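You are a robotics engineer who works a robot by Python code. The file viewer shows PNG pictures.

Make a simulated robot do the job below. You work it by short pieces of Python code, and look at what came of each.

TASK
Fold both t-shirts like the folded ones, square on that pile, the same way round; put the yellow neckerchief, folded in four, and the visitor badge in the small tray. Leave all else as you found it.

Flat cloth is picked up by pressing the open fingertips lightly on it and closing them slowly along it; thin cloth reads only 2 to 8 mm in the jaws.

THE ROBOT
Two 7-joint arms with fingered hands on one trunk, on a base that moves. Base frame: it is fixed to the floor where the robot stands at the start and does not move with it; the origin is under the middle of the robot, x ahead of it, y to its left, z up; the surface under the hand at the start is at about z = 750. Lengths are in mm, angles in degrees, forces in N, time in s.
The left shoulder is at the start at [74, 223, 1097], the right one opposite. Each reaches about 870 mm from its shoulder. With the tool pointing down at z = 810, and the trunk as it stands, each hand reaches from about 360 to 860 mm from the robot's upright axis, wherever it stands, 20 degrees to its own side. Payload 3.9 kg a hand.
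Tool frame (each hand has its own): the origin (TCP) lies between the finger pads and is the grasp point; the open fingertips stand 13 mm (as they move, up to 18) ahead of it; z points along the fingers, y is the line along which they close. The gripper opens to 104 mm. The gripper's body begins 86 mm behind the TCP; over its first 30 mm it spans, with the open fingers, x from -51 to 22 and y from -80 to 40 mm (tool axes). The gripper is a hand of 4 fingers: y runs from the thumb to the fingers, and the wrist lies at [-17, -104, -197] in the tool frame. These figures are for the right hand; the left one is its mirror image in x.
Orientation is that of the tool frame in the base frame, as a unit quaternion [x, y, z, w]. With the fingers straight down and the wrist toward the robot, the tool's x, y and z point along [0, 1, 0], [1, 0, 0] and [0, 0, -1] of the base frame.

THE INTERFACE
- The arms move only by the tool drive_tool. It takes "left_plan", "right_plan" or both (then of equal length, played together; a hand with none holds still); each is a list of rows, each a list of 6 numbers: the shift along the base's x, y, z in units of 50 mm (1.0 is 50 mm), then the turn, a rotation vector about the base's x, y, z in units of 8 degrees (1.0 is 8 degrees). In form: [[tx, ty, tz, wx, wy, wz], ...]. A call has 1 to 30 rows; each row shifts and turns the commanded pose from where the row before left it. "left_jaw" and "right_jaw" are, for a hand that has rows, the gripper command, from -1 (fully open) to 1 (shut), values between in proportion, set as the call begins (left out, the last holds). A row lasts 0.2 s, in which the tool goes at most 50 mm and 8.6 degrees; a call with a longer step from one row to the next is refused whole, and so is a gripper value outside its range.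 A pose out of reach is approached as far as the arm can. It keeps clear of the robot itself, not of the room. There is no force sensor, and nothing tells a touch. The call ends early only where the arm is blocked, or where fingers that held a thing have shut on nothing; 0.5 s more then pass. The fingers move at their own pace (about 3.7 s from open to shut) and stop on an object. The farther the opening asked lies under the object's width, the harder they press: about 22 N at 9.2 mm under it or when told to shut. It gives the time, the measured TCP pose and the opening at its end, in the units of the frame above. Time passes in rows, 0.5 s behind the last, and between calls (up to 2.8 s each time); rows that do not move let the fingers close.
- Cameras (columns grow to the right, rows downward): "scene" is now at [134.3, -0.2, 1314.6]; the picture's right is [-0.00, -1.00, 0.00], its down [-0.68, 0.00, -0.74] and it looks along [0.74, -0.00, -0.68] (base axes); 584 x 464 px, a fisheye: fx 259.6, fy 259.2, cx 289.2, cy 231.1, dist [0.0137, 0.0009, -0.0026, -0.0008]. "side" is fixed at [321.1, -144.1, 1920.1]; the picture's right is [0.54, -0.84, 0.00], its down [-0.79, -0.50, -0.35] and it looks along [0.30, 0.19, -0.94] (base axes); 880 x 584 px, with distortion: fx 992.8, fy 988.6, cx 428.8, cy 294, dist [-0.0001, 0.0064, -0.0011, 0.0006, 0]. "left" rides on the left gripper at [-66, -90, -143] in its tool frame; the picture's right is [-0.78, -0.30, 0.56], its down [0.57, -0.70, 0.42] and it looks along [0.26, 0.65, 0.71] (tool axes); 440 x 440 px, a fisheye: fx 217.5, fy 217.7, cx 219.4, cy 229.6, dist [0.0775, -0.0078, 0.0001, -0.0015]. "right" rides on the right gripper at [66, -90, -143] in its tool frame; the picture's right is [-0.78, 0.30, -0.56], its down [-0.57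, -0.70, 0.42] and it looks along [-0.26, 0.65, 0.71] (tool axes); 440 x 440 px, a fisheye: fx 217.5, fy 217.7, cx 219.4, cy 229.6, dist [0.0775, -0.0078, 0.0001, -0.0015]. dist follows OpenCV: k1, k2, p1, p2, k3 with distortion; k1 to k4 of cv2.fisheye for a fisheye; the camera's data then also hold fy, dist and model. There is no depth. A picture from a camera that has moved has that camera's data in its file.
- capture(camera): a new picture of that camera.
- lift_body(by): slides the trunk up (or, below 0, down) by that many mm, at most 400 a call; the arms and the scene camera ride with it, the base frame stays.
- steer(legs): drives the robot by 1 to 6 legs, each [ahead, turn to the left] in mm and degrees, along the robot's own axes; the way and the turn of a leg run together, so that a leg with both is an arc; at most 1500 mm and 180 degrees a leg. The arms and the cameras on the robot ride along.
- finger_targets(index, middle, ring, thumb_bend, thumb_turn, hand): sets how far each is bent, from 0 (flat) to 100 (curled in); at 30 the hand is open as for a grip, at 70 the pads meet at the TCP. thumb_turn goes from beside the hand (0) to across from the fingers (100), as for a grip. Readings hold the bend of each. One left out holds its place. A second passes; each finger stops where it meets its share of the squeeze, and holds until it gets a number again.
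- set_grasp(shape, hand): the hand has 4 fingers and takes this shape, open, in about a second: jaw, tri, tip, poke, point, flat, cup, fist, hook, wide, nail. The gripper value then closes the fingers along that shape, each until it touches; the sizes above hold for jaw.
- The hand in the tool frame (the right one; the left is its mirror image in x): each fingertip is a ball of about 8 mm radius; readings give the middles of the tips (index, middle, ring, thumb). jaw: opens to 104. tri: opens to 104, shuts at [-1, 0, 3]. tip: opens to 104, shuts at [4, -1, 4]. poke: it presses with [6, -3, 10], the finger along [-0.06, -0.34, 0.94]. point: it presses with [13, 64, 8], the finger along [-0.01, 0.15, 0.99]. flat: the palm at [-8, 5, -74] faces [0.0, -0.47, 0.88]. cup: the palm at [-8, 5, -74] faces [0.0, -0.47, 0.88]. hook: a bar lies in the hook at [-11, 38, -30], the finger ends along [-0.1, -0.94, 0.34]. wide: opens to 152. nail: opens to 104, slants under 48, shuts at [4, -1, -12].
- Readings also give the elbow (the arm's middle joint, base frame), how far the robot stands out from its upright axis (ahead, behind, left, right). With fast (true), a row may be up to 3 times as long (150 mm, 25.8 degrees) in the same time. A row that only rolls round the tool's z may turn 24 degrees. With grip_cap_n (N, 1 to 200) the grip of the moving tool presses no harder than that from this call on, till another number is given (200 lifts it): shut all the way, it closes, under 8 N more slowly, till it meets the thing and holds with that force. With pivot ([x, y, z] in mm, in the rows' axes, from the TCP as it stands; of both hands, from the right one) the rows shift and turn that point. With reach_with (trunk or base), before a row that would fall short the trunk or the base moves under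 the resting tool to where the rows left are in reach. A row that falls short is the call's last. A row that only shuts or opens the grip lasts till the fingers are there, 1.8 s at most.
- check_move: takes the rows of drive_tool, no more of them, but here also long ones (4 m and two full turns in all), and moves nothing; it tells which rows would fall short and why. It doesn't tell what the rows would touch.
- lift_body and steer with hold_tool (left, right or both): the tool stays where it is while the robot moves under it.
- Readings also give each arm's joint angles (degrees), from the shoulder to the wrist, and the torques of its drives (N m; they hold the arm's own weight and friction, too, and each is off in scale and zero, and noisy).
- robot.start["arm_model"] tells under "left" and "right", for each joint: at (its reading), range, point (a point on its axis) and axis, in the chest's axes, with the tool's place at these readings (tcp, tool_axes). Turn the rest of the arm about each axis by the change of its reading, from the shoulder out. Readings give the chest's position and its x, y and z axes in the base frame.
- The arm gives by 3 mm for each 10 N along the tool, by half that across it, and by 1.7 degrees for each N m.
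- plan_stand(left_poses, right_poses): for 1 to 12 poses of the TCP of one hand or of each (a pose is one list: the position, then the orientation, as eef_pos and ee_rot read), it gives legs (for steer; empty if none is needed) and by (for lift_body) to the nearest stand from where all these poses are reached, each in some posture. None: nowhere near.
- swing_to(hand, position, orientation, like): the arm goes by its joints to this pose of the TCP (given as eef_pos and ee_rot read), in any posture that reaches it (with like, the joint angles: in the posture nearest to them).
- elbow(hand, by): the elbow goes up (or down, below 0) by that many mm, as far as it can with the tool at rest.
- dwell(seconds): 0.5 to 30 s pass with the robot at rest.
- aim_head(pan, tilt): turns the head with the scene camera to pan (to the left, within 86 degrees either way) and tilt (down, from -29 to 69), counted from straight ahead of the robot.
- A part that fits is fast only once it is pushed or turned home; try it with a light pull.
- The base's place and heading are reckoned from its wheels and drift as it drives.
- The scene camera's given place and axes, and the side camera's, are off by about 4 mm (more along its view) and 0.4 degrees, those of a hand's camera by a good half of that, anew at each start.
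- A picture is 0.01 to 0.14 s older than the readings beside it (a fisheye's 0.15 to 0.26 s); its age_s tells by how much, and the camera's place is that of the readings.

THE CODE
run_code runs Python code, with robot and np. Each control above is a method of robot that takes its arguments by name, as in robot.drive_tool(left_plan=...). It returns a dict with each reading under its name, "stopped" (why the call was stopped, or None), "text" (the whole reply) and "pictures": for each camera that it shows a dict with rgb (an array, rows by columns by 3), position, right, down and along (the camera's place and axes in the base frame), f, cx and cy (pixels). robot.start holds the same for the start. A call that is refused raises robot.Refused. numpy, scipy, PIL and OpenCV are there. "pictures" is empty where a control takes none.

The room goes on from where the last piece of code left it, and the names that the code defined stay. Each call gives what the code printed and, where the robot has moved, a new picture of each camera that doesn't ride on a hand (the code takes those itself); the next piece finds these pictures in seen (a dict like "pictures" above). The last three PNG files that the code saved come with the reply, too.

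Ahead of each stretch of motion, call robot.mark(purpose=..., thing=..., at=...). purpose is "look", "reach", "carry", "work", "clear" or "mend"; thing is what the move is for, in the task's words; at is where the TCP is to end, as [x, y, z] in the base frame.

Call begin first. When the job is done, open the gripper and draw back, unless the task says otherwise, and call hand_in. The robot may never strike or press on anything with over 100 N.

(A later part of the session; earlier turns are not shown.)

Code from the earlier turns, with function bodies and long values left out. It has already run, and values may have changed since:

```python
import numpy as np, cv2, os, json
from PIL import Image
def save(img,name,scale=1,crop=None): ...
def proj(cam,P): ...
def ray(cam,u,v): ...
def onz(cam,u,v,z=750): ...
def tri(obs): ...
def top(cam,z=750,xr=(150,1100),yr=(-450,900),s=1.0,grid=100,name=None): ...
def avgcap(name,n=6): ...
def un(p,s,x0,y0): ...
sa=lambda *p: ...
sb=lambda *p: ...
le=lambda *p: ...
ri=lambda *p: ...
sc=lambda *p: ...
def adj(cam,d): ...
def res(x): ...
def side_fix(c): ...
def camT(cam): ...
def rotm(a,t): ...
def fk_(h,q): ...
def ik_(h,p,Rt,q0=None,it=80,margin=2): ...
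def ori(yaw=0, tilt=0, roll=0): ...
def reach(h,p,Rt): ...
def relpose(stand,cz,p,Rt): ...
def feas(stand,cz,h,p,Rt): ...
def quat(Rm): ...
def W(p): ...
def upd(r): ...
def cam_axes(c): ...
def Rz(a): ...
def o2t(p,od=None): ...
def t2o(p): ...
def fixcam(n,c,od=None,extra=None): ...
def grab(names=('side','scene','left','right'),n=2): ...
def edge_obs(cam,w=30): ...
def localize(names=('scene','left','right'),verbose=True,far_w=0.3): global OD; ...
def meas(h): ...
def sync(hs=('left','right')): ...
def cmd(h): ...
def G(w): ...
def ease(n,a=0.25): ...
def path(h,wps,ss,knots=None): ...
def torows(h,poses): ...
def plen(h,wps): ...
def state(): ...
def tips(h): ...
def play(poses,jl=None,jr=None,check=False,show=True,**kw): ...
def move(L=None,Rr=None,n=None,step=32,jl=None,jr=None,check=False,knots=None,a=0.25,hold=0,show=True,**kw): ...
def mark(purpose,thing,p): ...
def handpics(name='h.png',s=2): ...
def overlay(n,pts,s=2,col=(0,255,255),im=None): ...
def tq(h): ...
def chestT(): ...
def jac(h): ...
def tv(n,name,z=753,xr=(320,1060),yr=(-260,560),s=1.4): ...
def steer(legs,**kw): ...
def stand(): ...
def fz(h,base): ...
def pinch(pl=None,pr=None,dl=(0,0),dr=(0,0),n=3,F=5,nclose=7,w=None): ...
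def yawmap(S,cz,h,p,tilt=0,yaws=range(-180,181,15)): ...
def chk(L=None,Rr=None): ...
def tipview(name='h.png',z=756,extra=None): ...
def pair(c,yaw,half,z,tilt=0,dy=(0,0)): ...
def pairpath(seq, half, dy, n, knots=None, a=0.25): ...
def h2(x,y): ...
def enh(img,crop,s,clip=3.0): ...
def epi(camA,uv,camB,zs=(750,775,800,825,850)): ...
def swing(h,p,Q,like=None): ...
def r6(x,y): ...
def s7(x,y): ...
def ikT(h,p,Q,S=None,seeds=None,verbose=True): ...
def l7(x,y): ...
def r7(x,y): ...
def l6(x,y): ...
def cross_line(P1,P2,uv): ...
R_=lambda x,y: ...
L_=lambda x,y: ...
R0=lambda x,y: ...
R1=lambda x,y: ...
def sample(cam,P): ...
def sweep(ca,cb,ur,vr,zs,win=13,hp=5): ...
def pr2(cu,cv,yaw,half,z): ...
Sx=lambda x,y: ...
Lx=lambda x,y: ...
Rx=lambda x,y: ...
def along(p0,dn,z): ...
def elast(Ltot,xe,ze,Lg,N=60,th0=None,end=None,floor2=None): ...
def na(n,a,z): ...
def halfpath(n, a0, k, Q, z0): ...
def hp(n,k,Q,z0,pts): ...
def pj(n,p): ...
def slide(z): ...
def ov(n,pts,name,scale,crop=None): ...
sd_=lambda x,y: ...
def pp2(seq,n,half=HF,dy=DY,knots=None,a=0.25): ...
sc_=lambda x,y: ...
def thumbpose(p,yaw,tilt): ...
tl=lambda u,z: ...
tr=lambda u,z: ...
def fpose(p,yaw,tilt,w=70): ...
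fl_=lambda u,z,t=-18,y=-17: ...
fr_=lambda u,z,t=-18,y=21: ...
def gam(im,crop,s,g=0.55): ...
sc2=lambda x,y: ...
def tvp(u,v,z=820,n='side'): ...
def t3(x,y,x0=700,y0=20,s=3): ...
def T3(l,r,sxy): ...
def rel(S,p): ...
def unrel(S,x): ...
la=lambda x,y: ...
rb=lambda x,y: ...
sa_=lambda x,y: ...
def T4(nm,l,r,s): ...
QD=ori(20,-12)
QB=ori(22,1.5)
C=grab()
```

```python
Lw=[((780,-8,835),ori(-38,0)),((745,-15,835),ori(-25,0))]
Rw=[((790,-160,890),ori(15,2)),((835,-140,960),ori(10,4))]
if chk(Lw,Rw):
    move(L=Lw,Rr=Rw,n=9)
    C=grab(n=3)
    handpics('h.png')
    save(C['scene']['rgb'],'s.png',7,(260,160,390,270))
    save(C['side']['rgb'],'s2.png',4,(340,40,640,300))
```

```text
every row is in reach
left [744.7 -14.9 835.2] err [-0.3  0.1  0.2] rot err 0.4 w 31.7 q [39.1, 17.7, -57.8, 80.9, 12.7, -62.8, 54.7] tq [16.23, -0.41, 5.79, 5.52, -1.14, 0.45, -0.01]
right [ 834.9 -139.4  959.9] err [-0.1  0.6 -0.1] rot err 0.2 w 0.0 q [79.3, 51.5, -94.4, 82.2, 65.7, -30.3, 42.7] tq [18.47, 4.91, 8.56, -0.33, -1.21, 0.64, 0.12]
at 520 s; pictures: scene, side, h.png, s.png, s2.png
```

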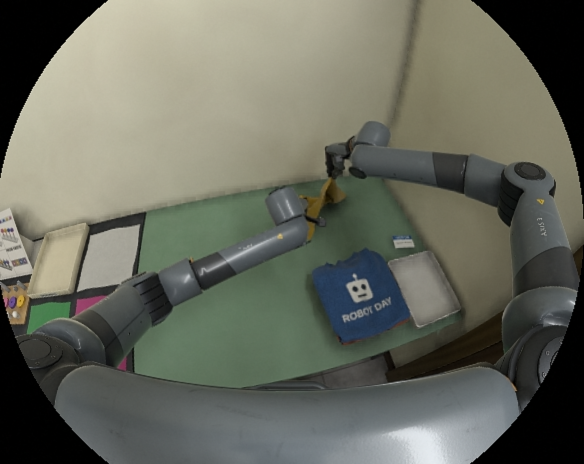

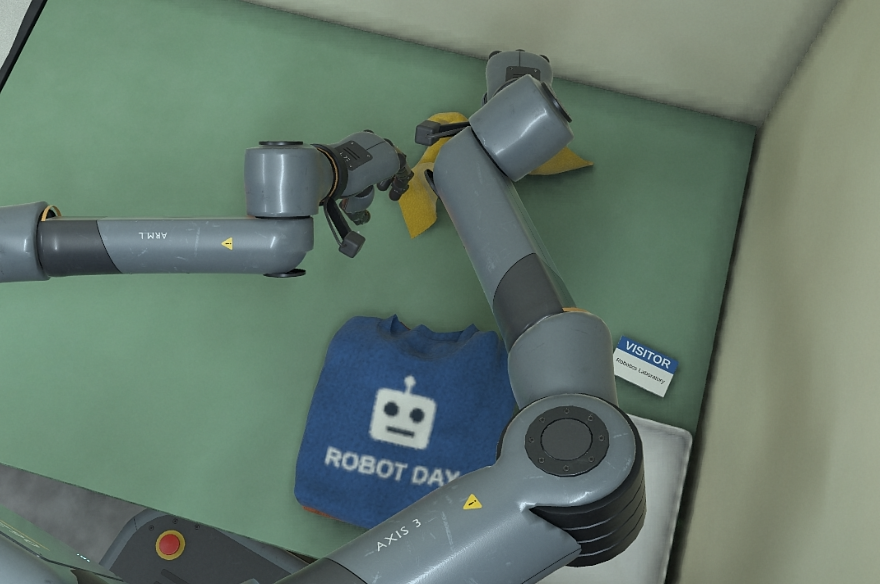

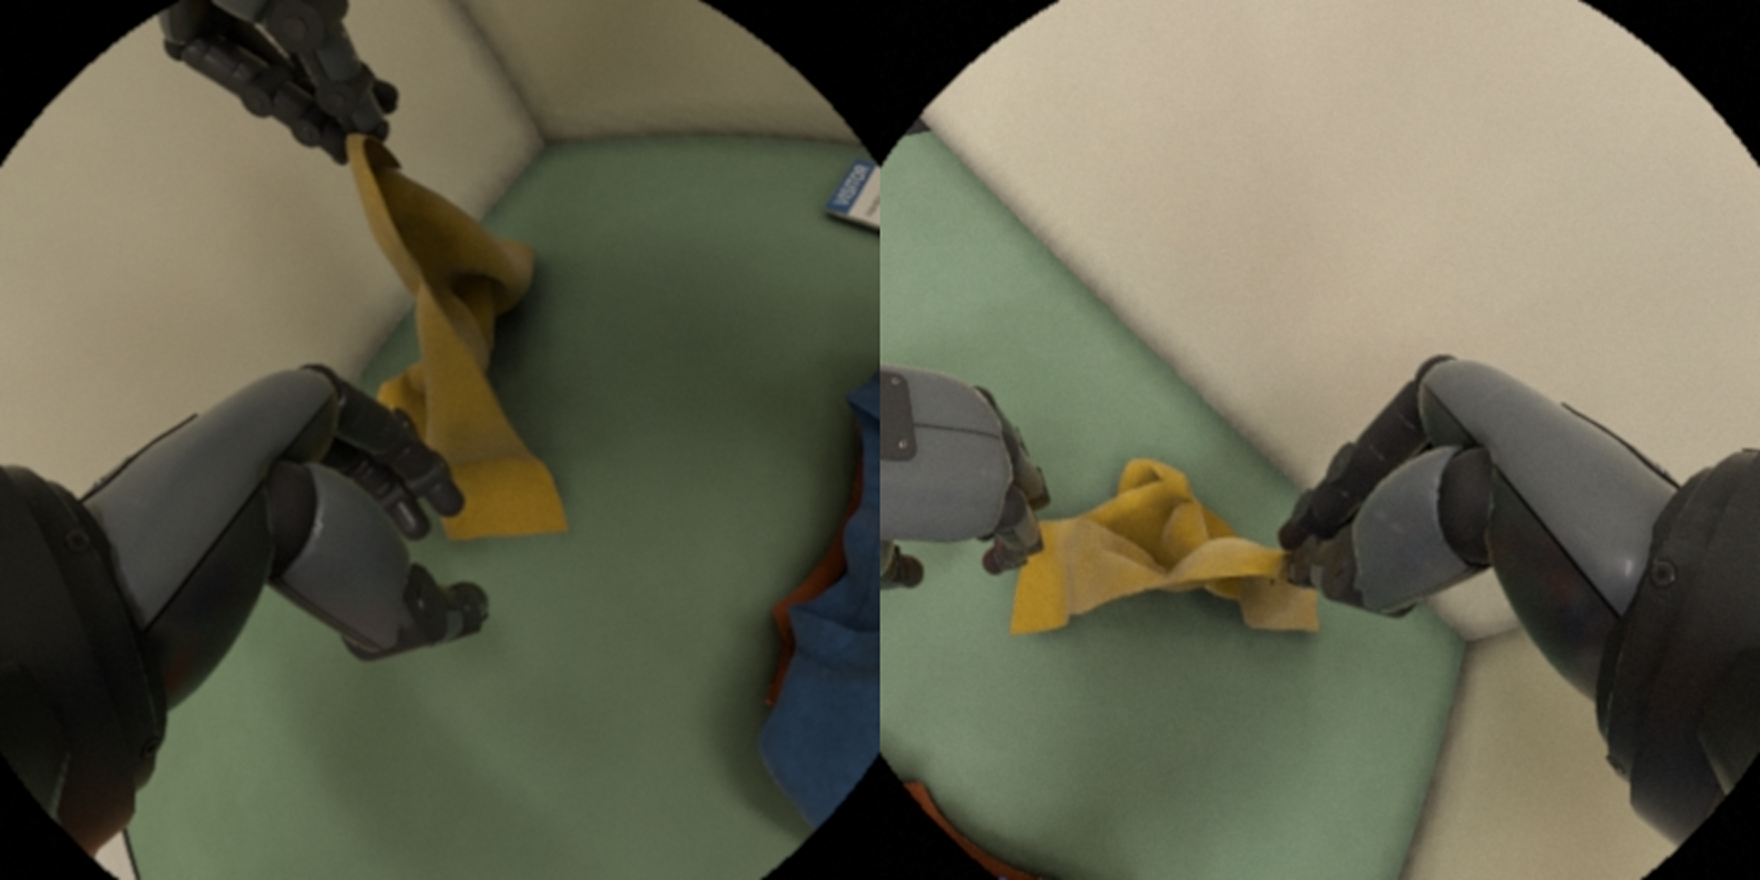

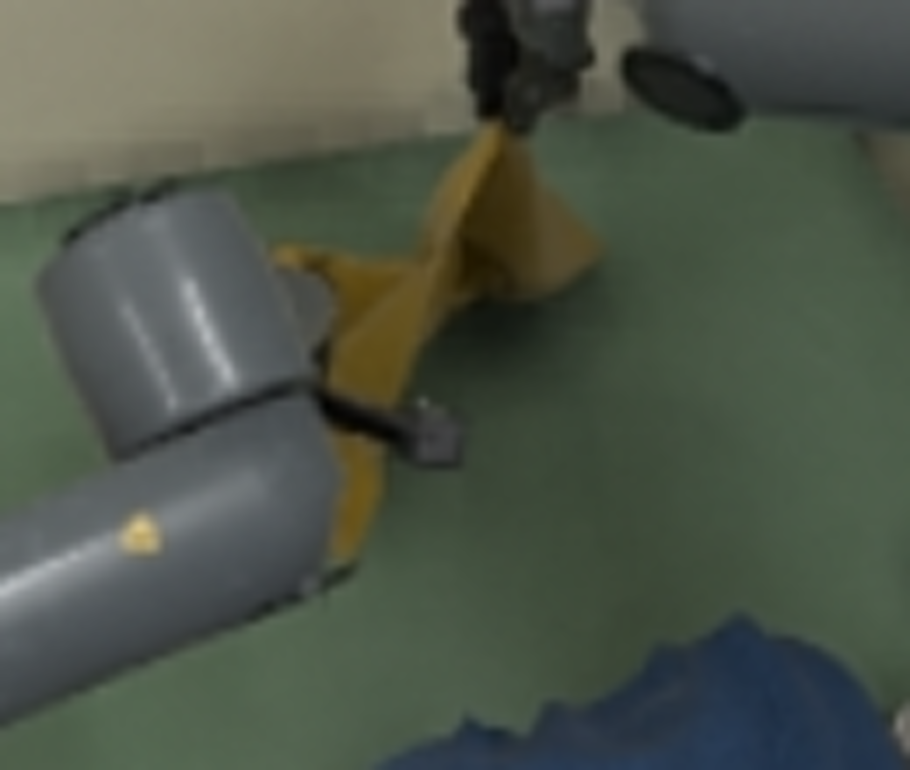

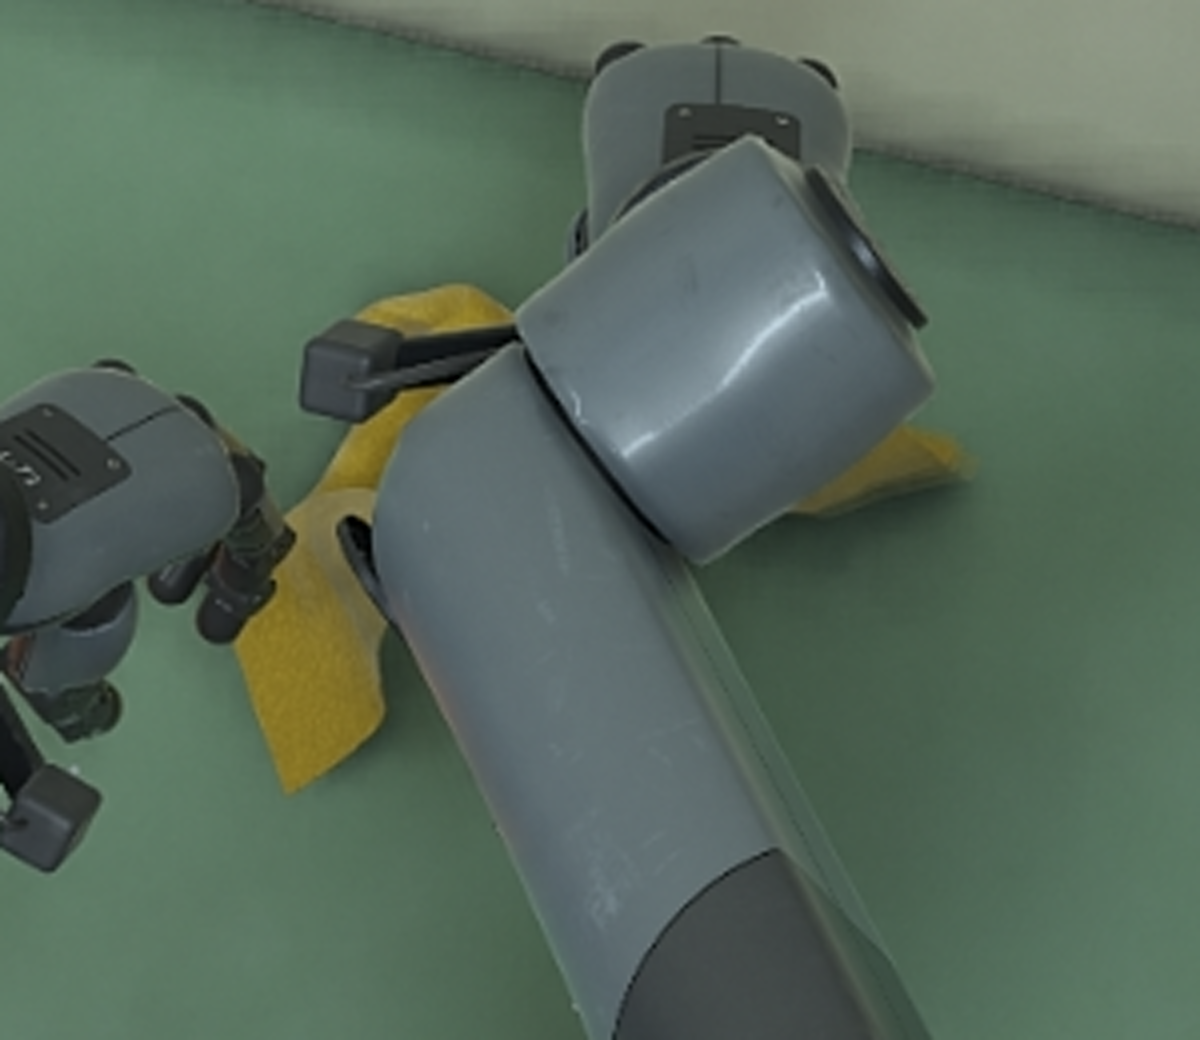

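```python
C=grab(n=8)
Image.fromarray(gam(C['left']['rgb'],(170,130,310,290),7,0.75)).save('a.png')
Image.fromarray(gam(C['right']['rgb'],(50,215,230,330),7,0.75)).save('b.png')
tv('left','t1.png',z=753,xr=(730,900),yr=(-140,20),s=6)
print('P1',tri([(C['left'],*h2(567,531)),(C['side'],340+290/4,40+794/4)]),tri([(C['left'],*h2(567,531)),(C['right'],*h2(1011,634))]))
print('P2',onz(C['left'],*h2(447,541),754))
print('Q',tri([(C['left'],*h2(543,462)),(C['side'],340+384/4,40+715/4)]))
print('Cc',tri([(C['left'],*h2(531,247)),(C['right'],*h2(1319,631))]))
```

```text
P1 (array([761.63, -55.89, 729.73]), array([1., 1.])) (array([757.19, -56.25, 735.95]), array([0.7, 0.7]))
P2 [815.32  -6.2  754.  ]
Q (array([784.48, -81.22, 761.04]), array([0.1, 0.1]))
Cc (array([ 922.93, -258.52,  758.02]), array([1.9, 1.9]))
at 520 s; pictures: a.png, b.png, t1.png
```

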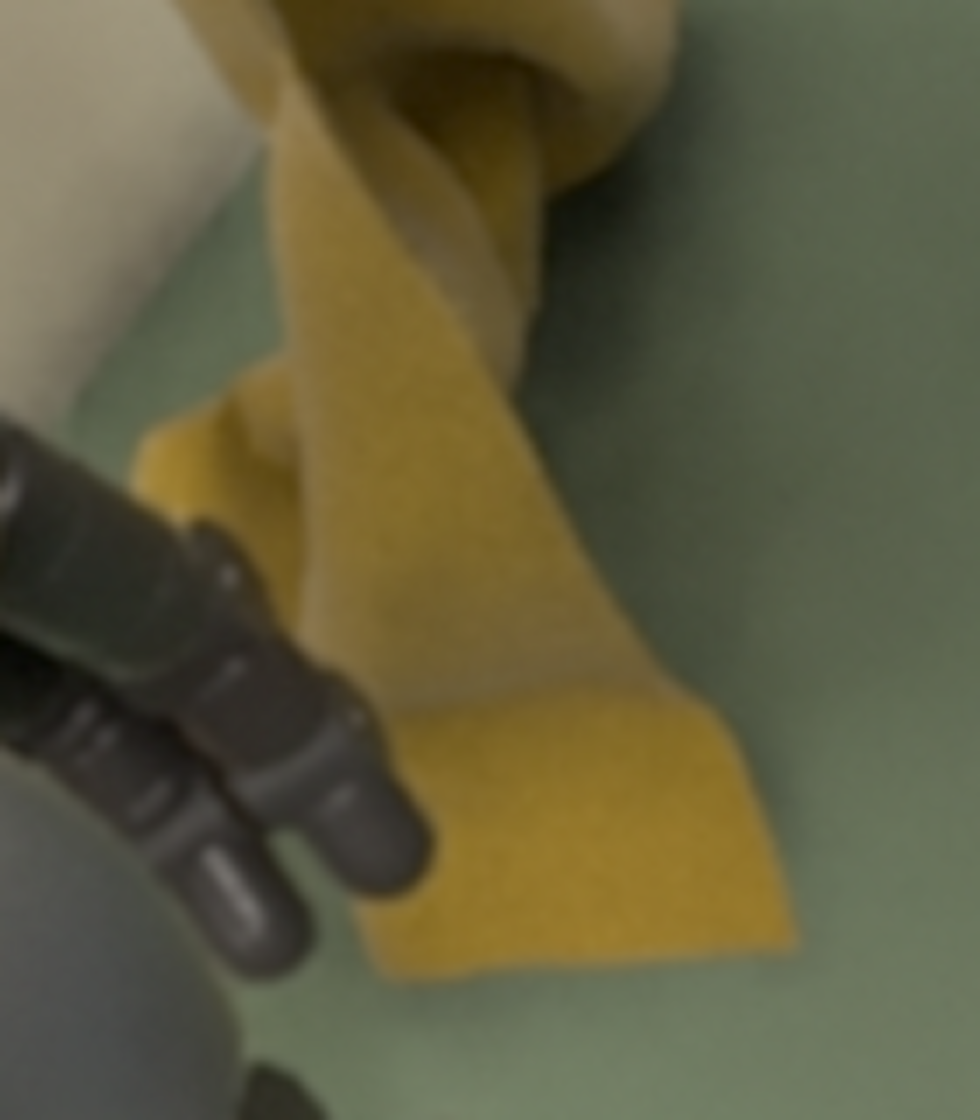

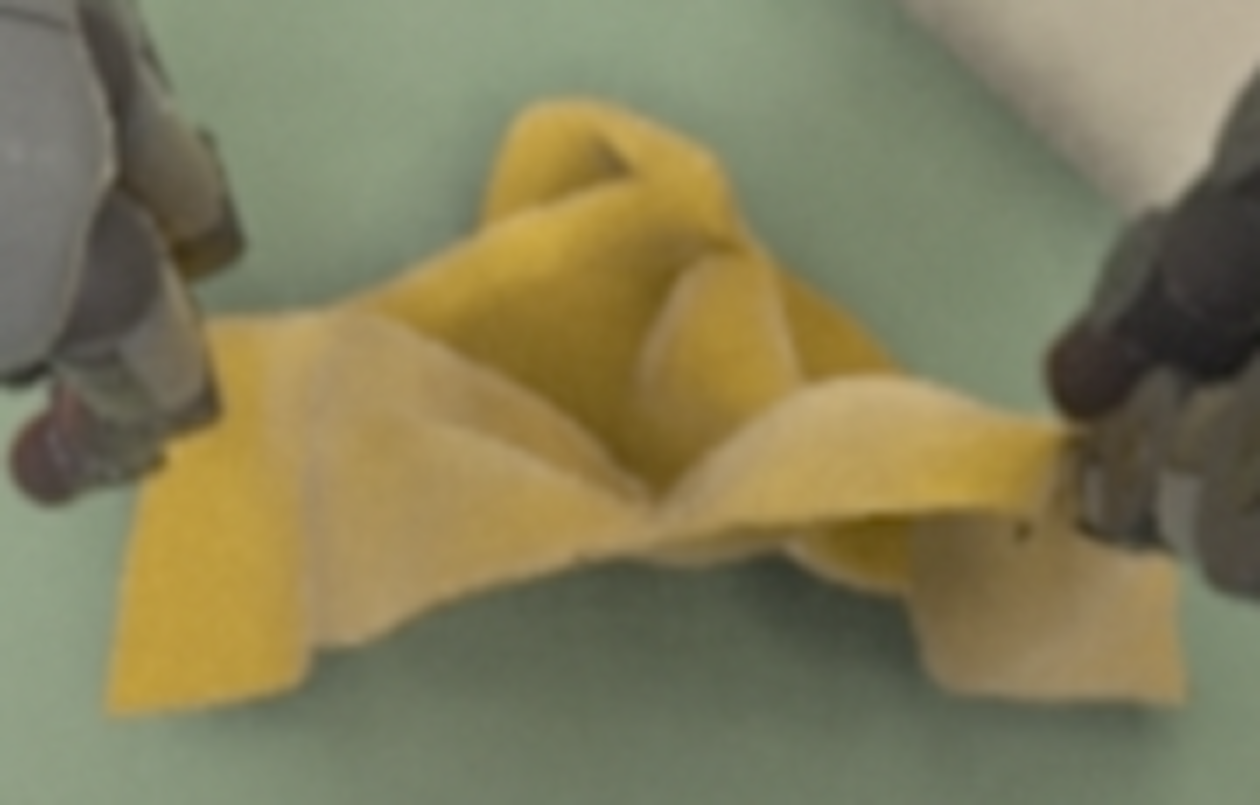

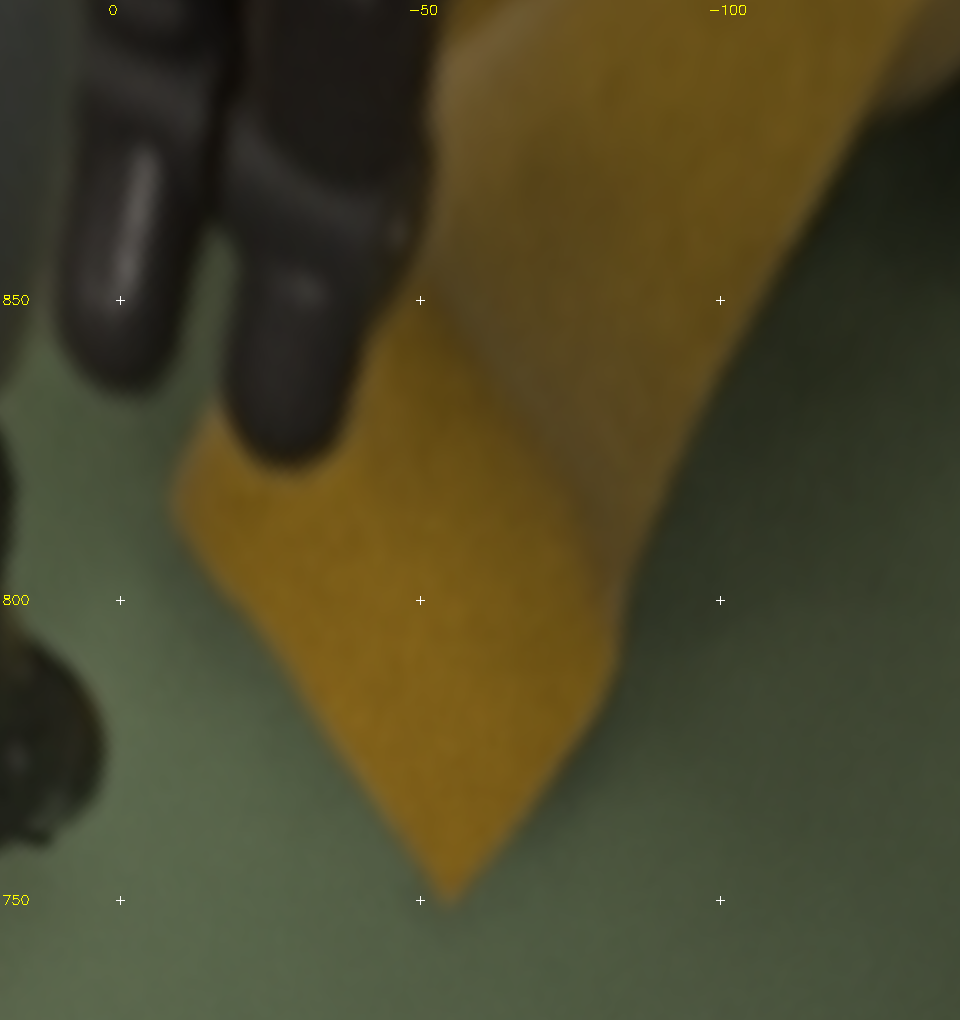

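```python
C=grab(['scene','side','left','right'],1)
print(state())
```

```text
left [744.7 -14.9 835.2] err [-0.3  0.1  0.2] rot err 0.4 w 31.7 q [39.1, 17.7, -57.8, 80.9, 12.7, -62.8, 54.7] tq [16.23, -0.41, 5.79, 5.52, -1.14, 0.45, -0.01]
right [ 834.9 -139.4  959.9] err [-0.1  0.6 -0.1] rot err 0.2 w 0.0 q [79.3, 51.5, -94.4, 82.2, 65.7, -30.3, 42.7] tq [18.47, 4.91, 8.56, -0.33, -1.21, 0.64, 0.12]
None
at 520 s; pictures: none, as the robot has not moved
```

```python
handpics('h.png',2)
save(C['side']['rgb'],'s.png',1.6)
save(C['scene']['rgb'],'c.png',2.2)
```

```text
at 520 s; pictures: h.png, s.png, c.png
```

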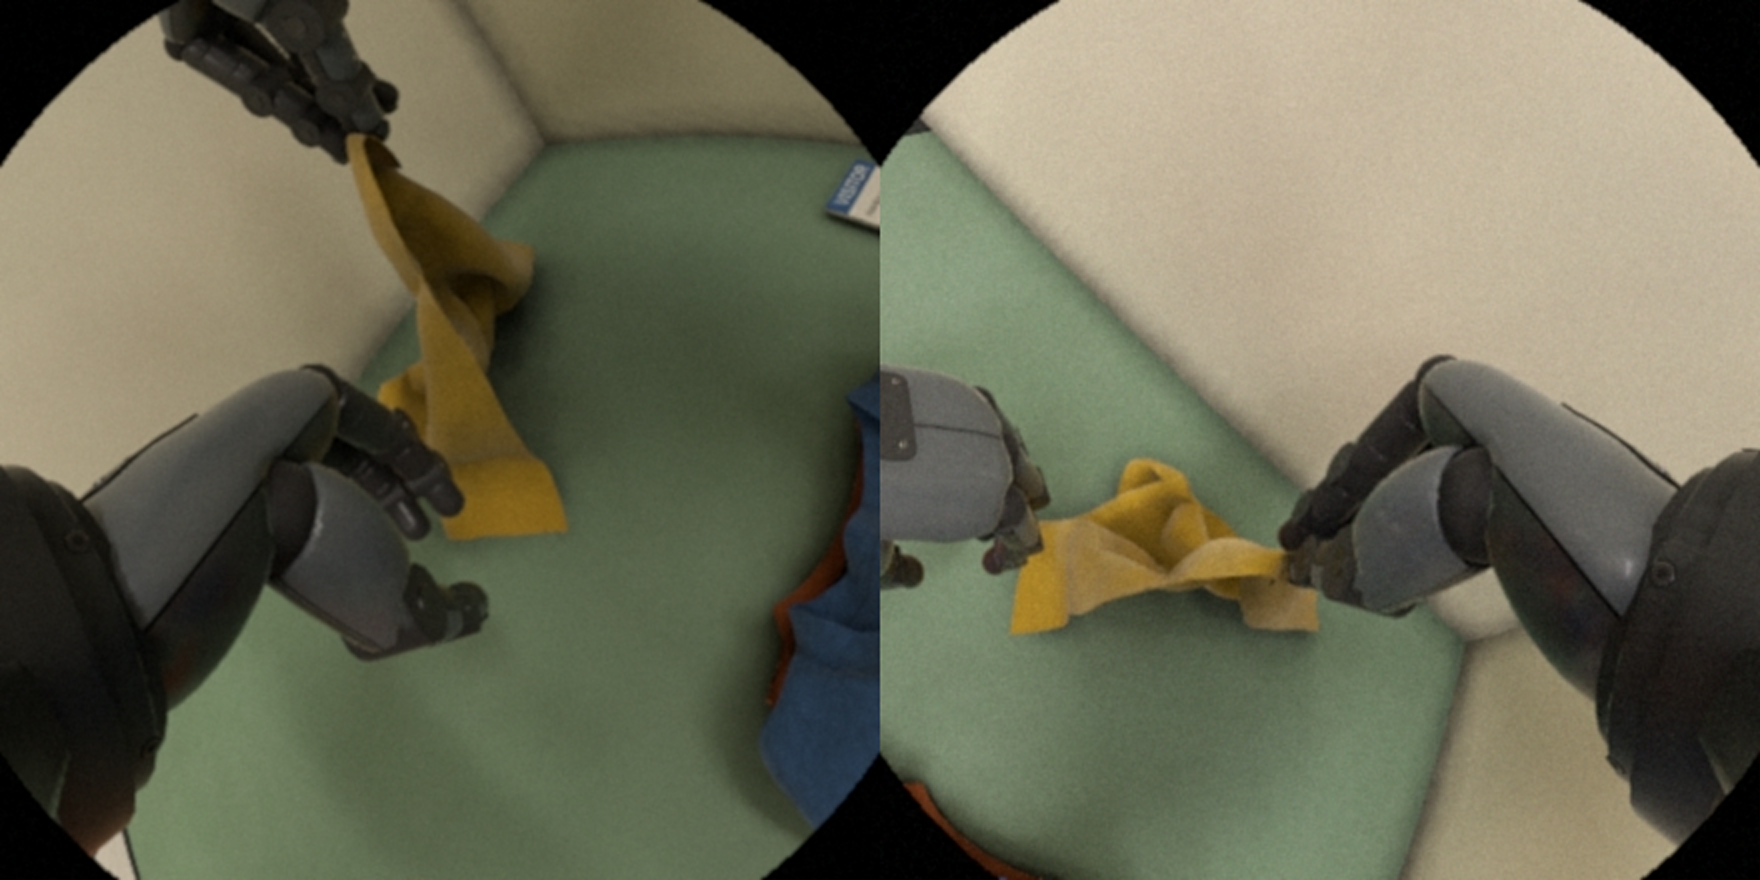

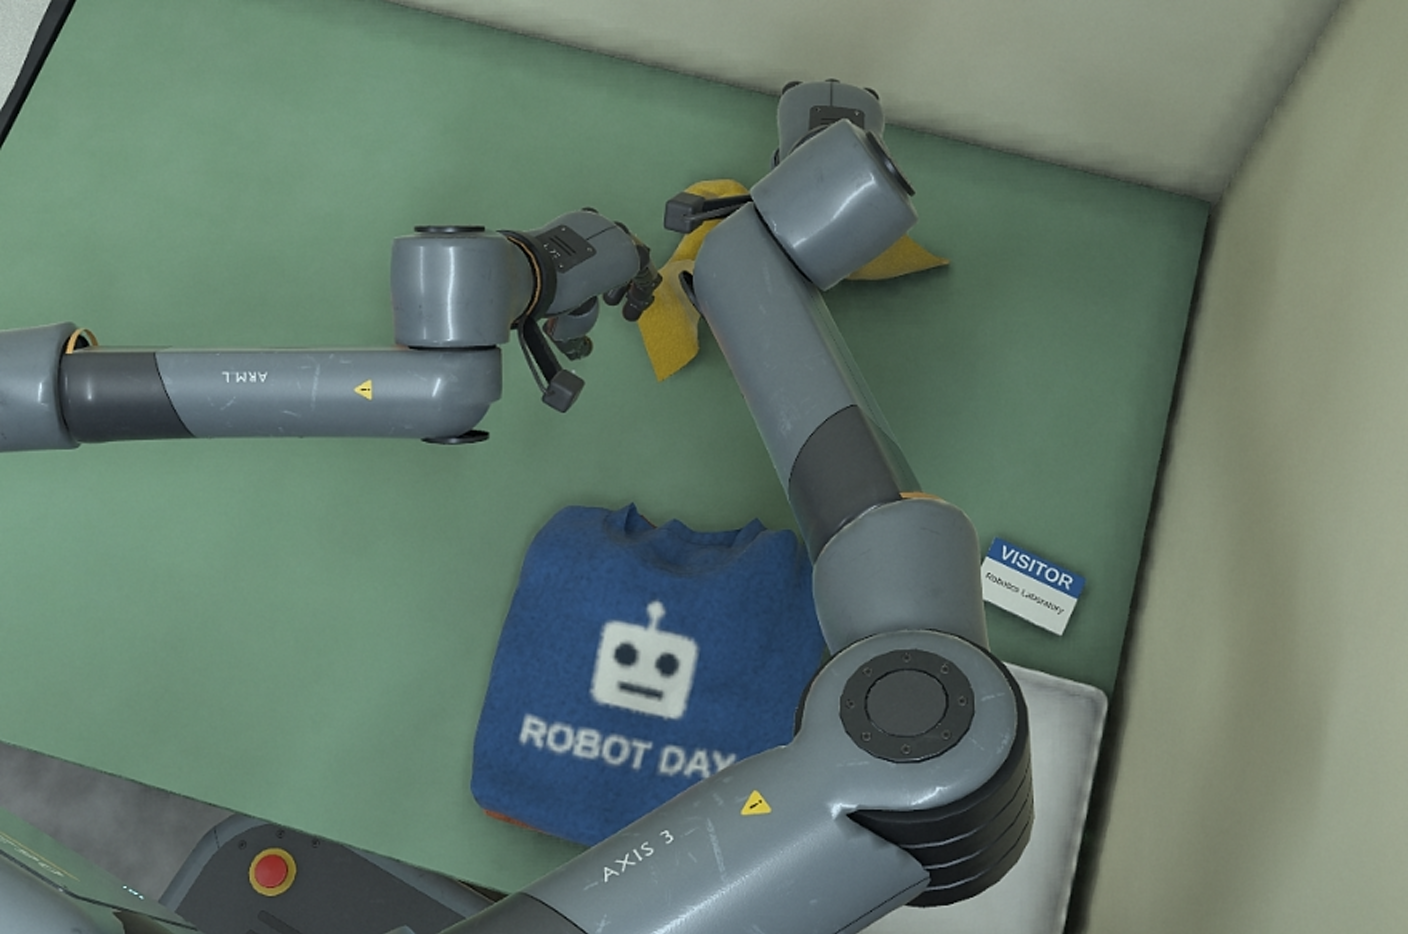

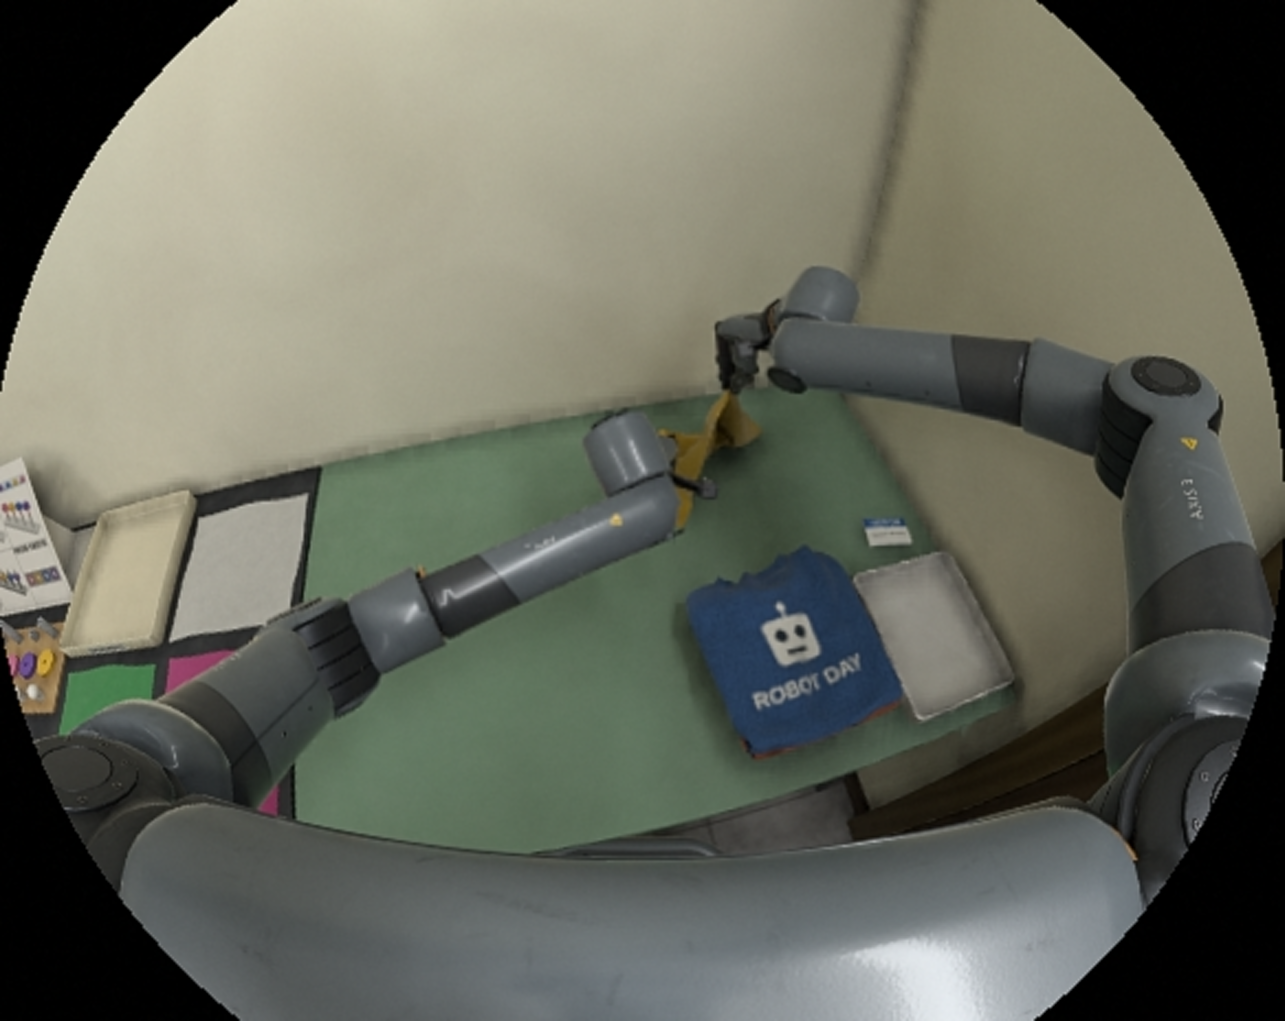

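```python
tv('left','t1.png',z=753,xr=(700,1000),yr=(-280,60),s=3)
tv('side','t2.png',z=753,xr=(700,1000),yr=(-280,60),s=3)
tv('right','t3.png',z=753,xr=(700,1000),yr=(-280,60),s=3)
print(tips('left'),tips('right'))
```

```text
[[761.53 -31.84 831.44]
 [770.75 -14.96 831.42]
 [778.95   3.51 834.59]
 [723.12  -4.55 831.96]] [[ 835.25 -131.88  955.82]
 [ 834.79 -150.66  956.74]
 [ 840.31 -167.55  959.2 ]
 [ 827.5  -143.13  955.73]]
at 520 s; pictures: t1.png, t2.png, t3.png
```

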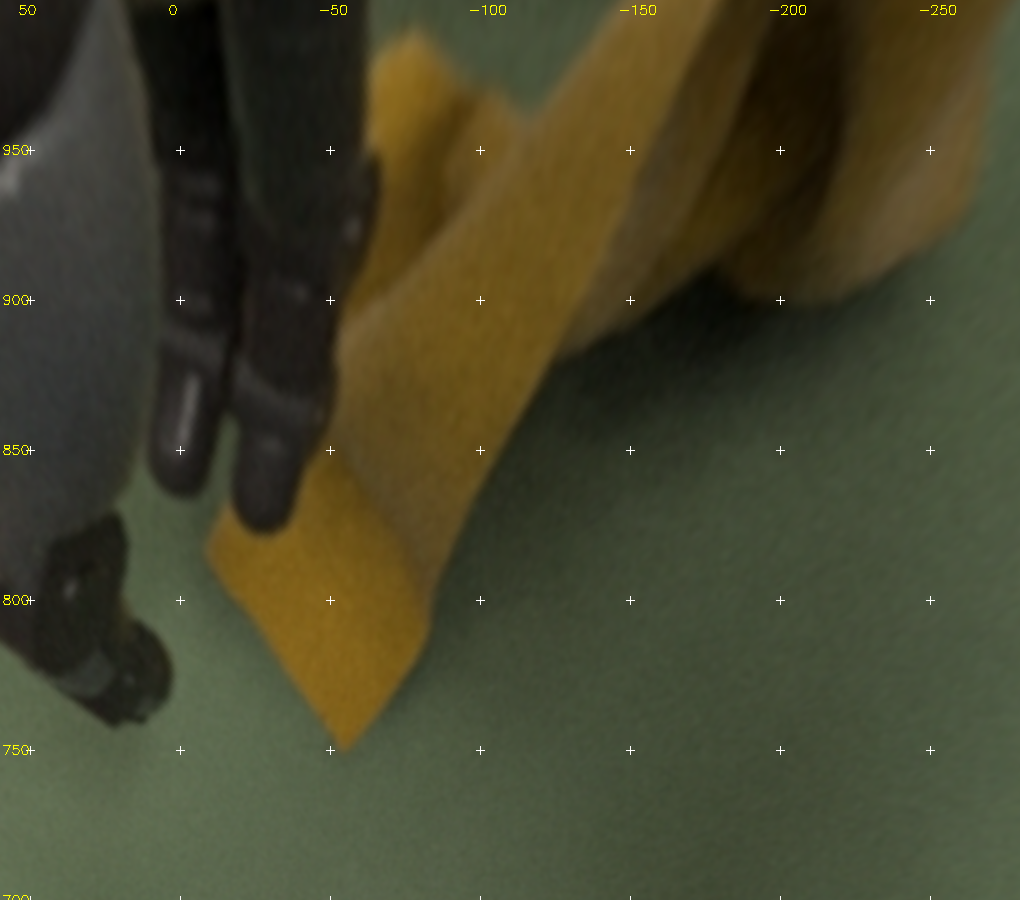

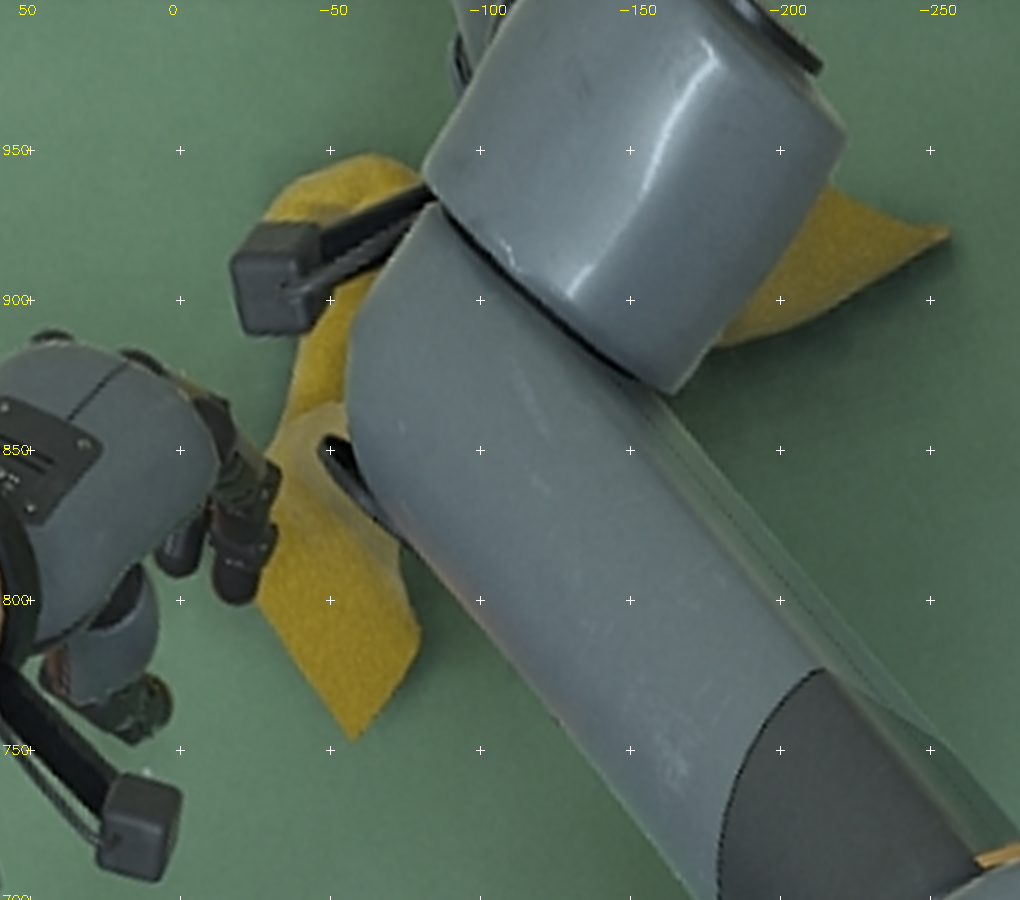

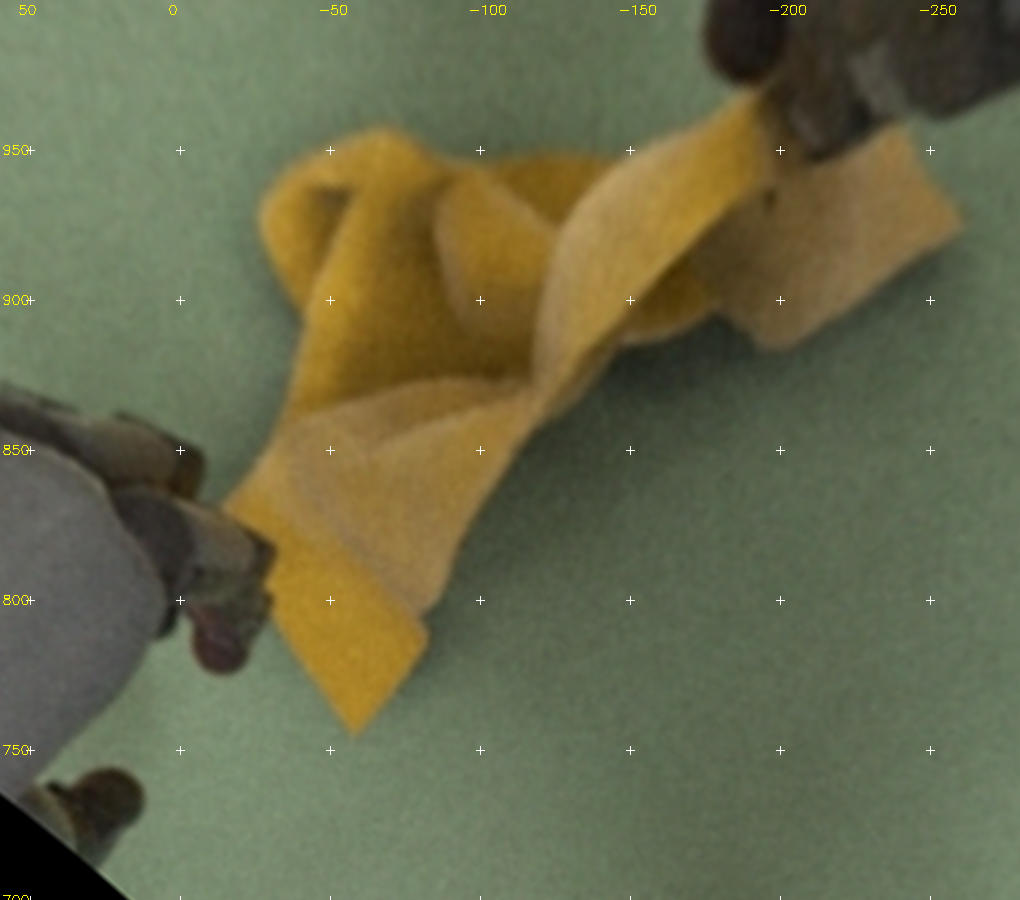

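```python
for yaw in (-15,-5,5,12):
    print(yaw)
    c=np.array([752,-55])+23*np.array([np.cos(np.radians(yaw)),np.sin(np.radians(yaw))])
    chk(L=[([c[0]-3,c[1]+3,800],ori(yaw,1.5)),([c[0],c[1],762],ori(yaw,1.5))])
print(stand())
```

```text
-15
every row is in reach
-5
every row is in reach
5
every row is in reach
12
every row is in reach
[ 152.14  152.19  -12.92 1248.2 ]
at 520 s; pictures: scene, side
```

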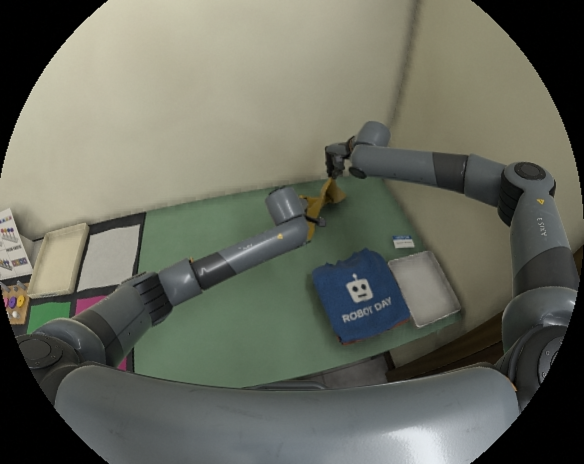

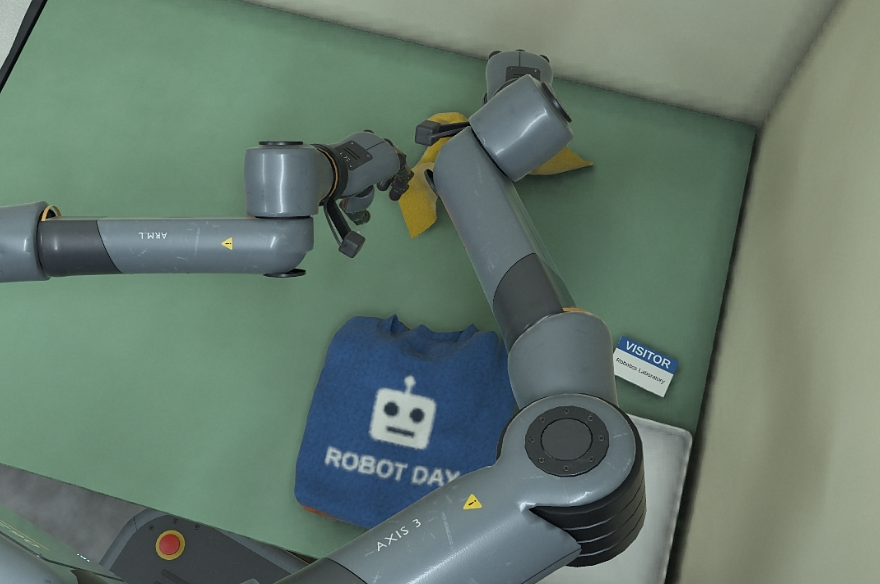

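```python
mark('reach','yellow neckerchief',[775,-54,764])
move(L=[([772,-51,795],ori(0,1.5)),([775,-54,765],ori(3,1.5))],n=8,hold=1)
C=grab(['left','right'],1); handpics('h.png'); print(tips('left'))
tv('left','t1.png',z=753,xr=(700,900),yr=(-150,50),s=4)
```

```text
left [775.3 -54.1 764.9] err [ 0.3 -0.1 -0.1] rot err 0.2 w 31.7 q [50.8, -4.4, -67.0, 37.8, 7.3, -59.4, 88.0] tq [17.02, -1.62, 3.07, 4.16, -1.21, 0.06, 0.01]
right [ 834.8 -139.1  959.7] err [-0.2  0.9 -0.3] rot err 0.4 w 0.0 q [79.3, 51.5, -94.4, 82.3, 65.6, -30.2, 42.8] tq [18.12, 5.33, 8.43, -0.39, -1.18, 0.69, 0.1]
[[798.25 -61.1  761.65]
 [798.39 -41.87 761.68]
 [796.82 -21.73 764.87]
 [751.5  -55.21 761.12]]
at 522 s; pictures: scene, side, h.png, t1.png
```

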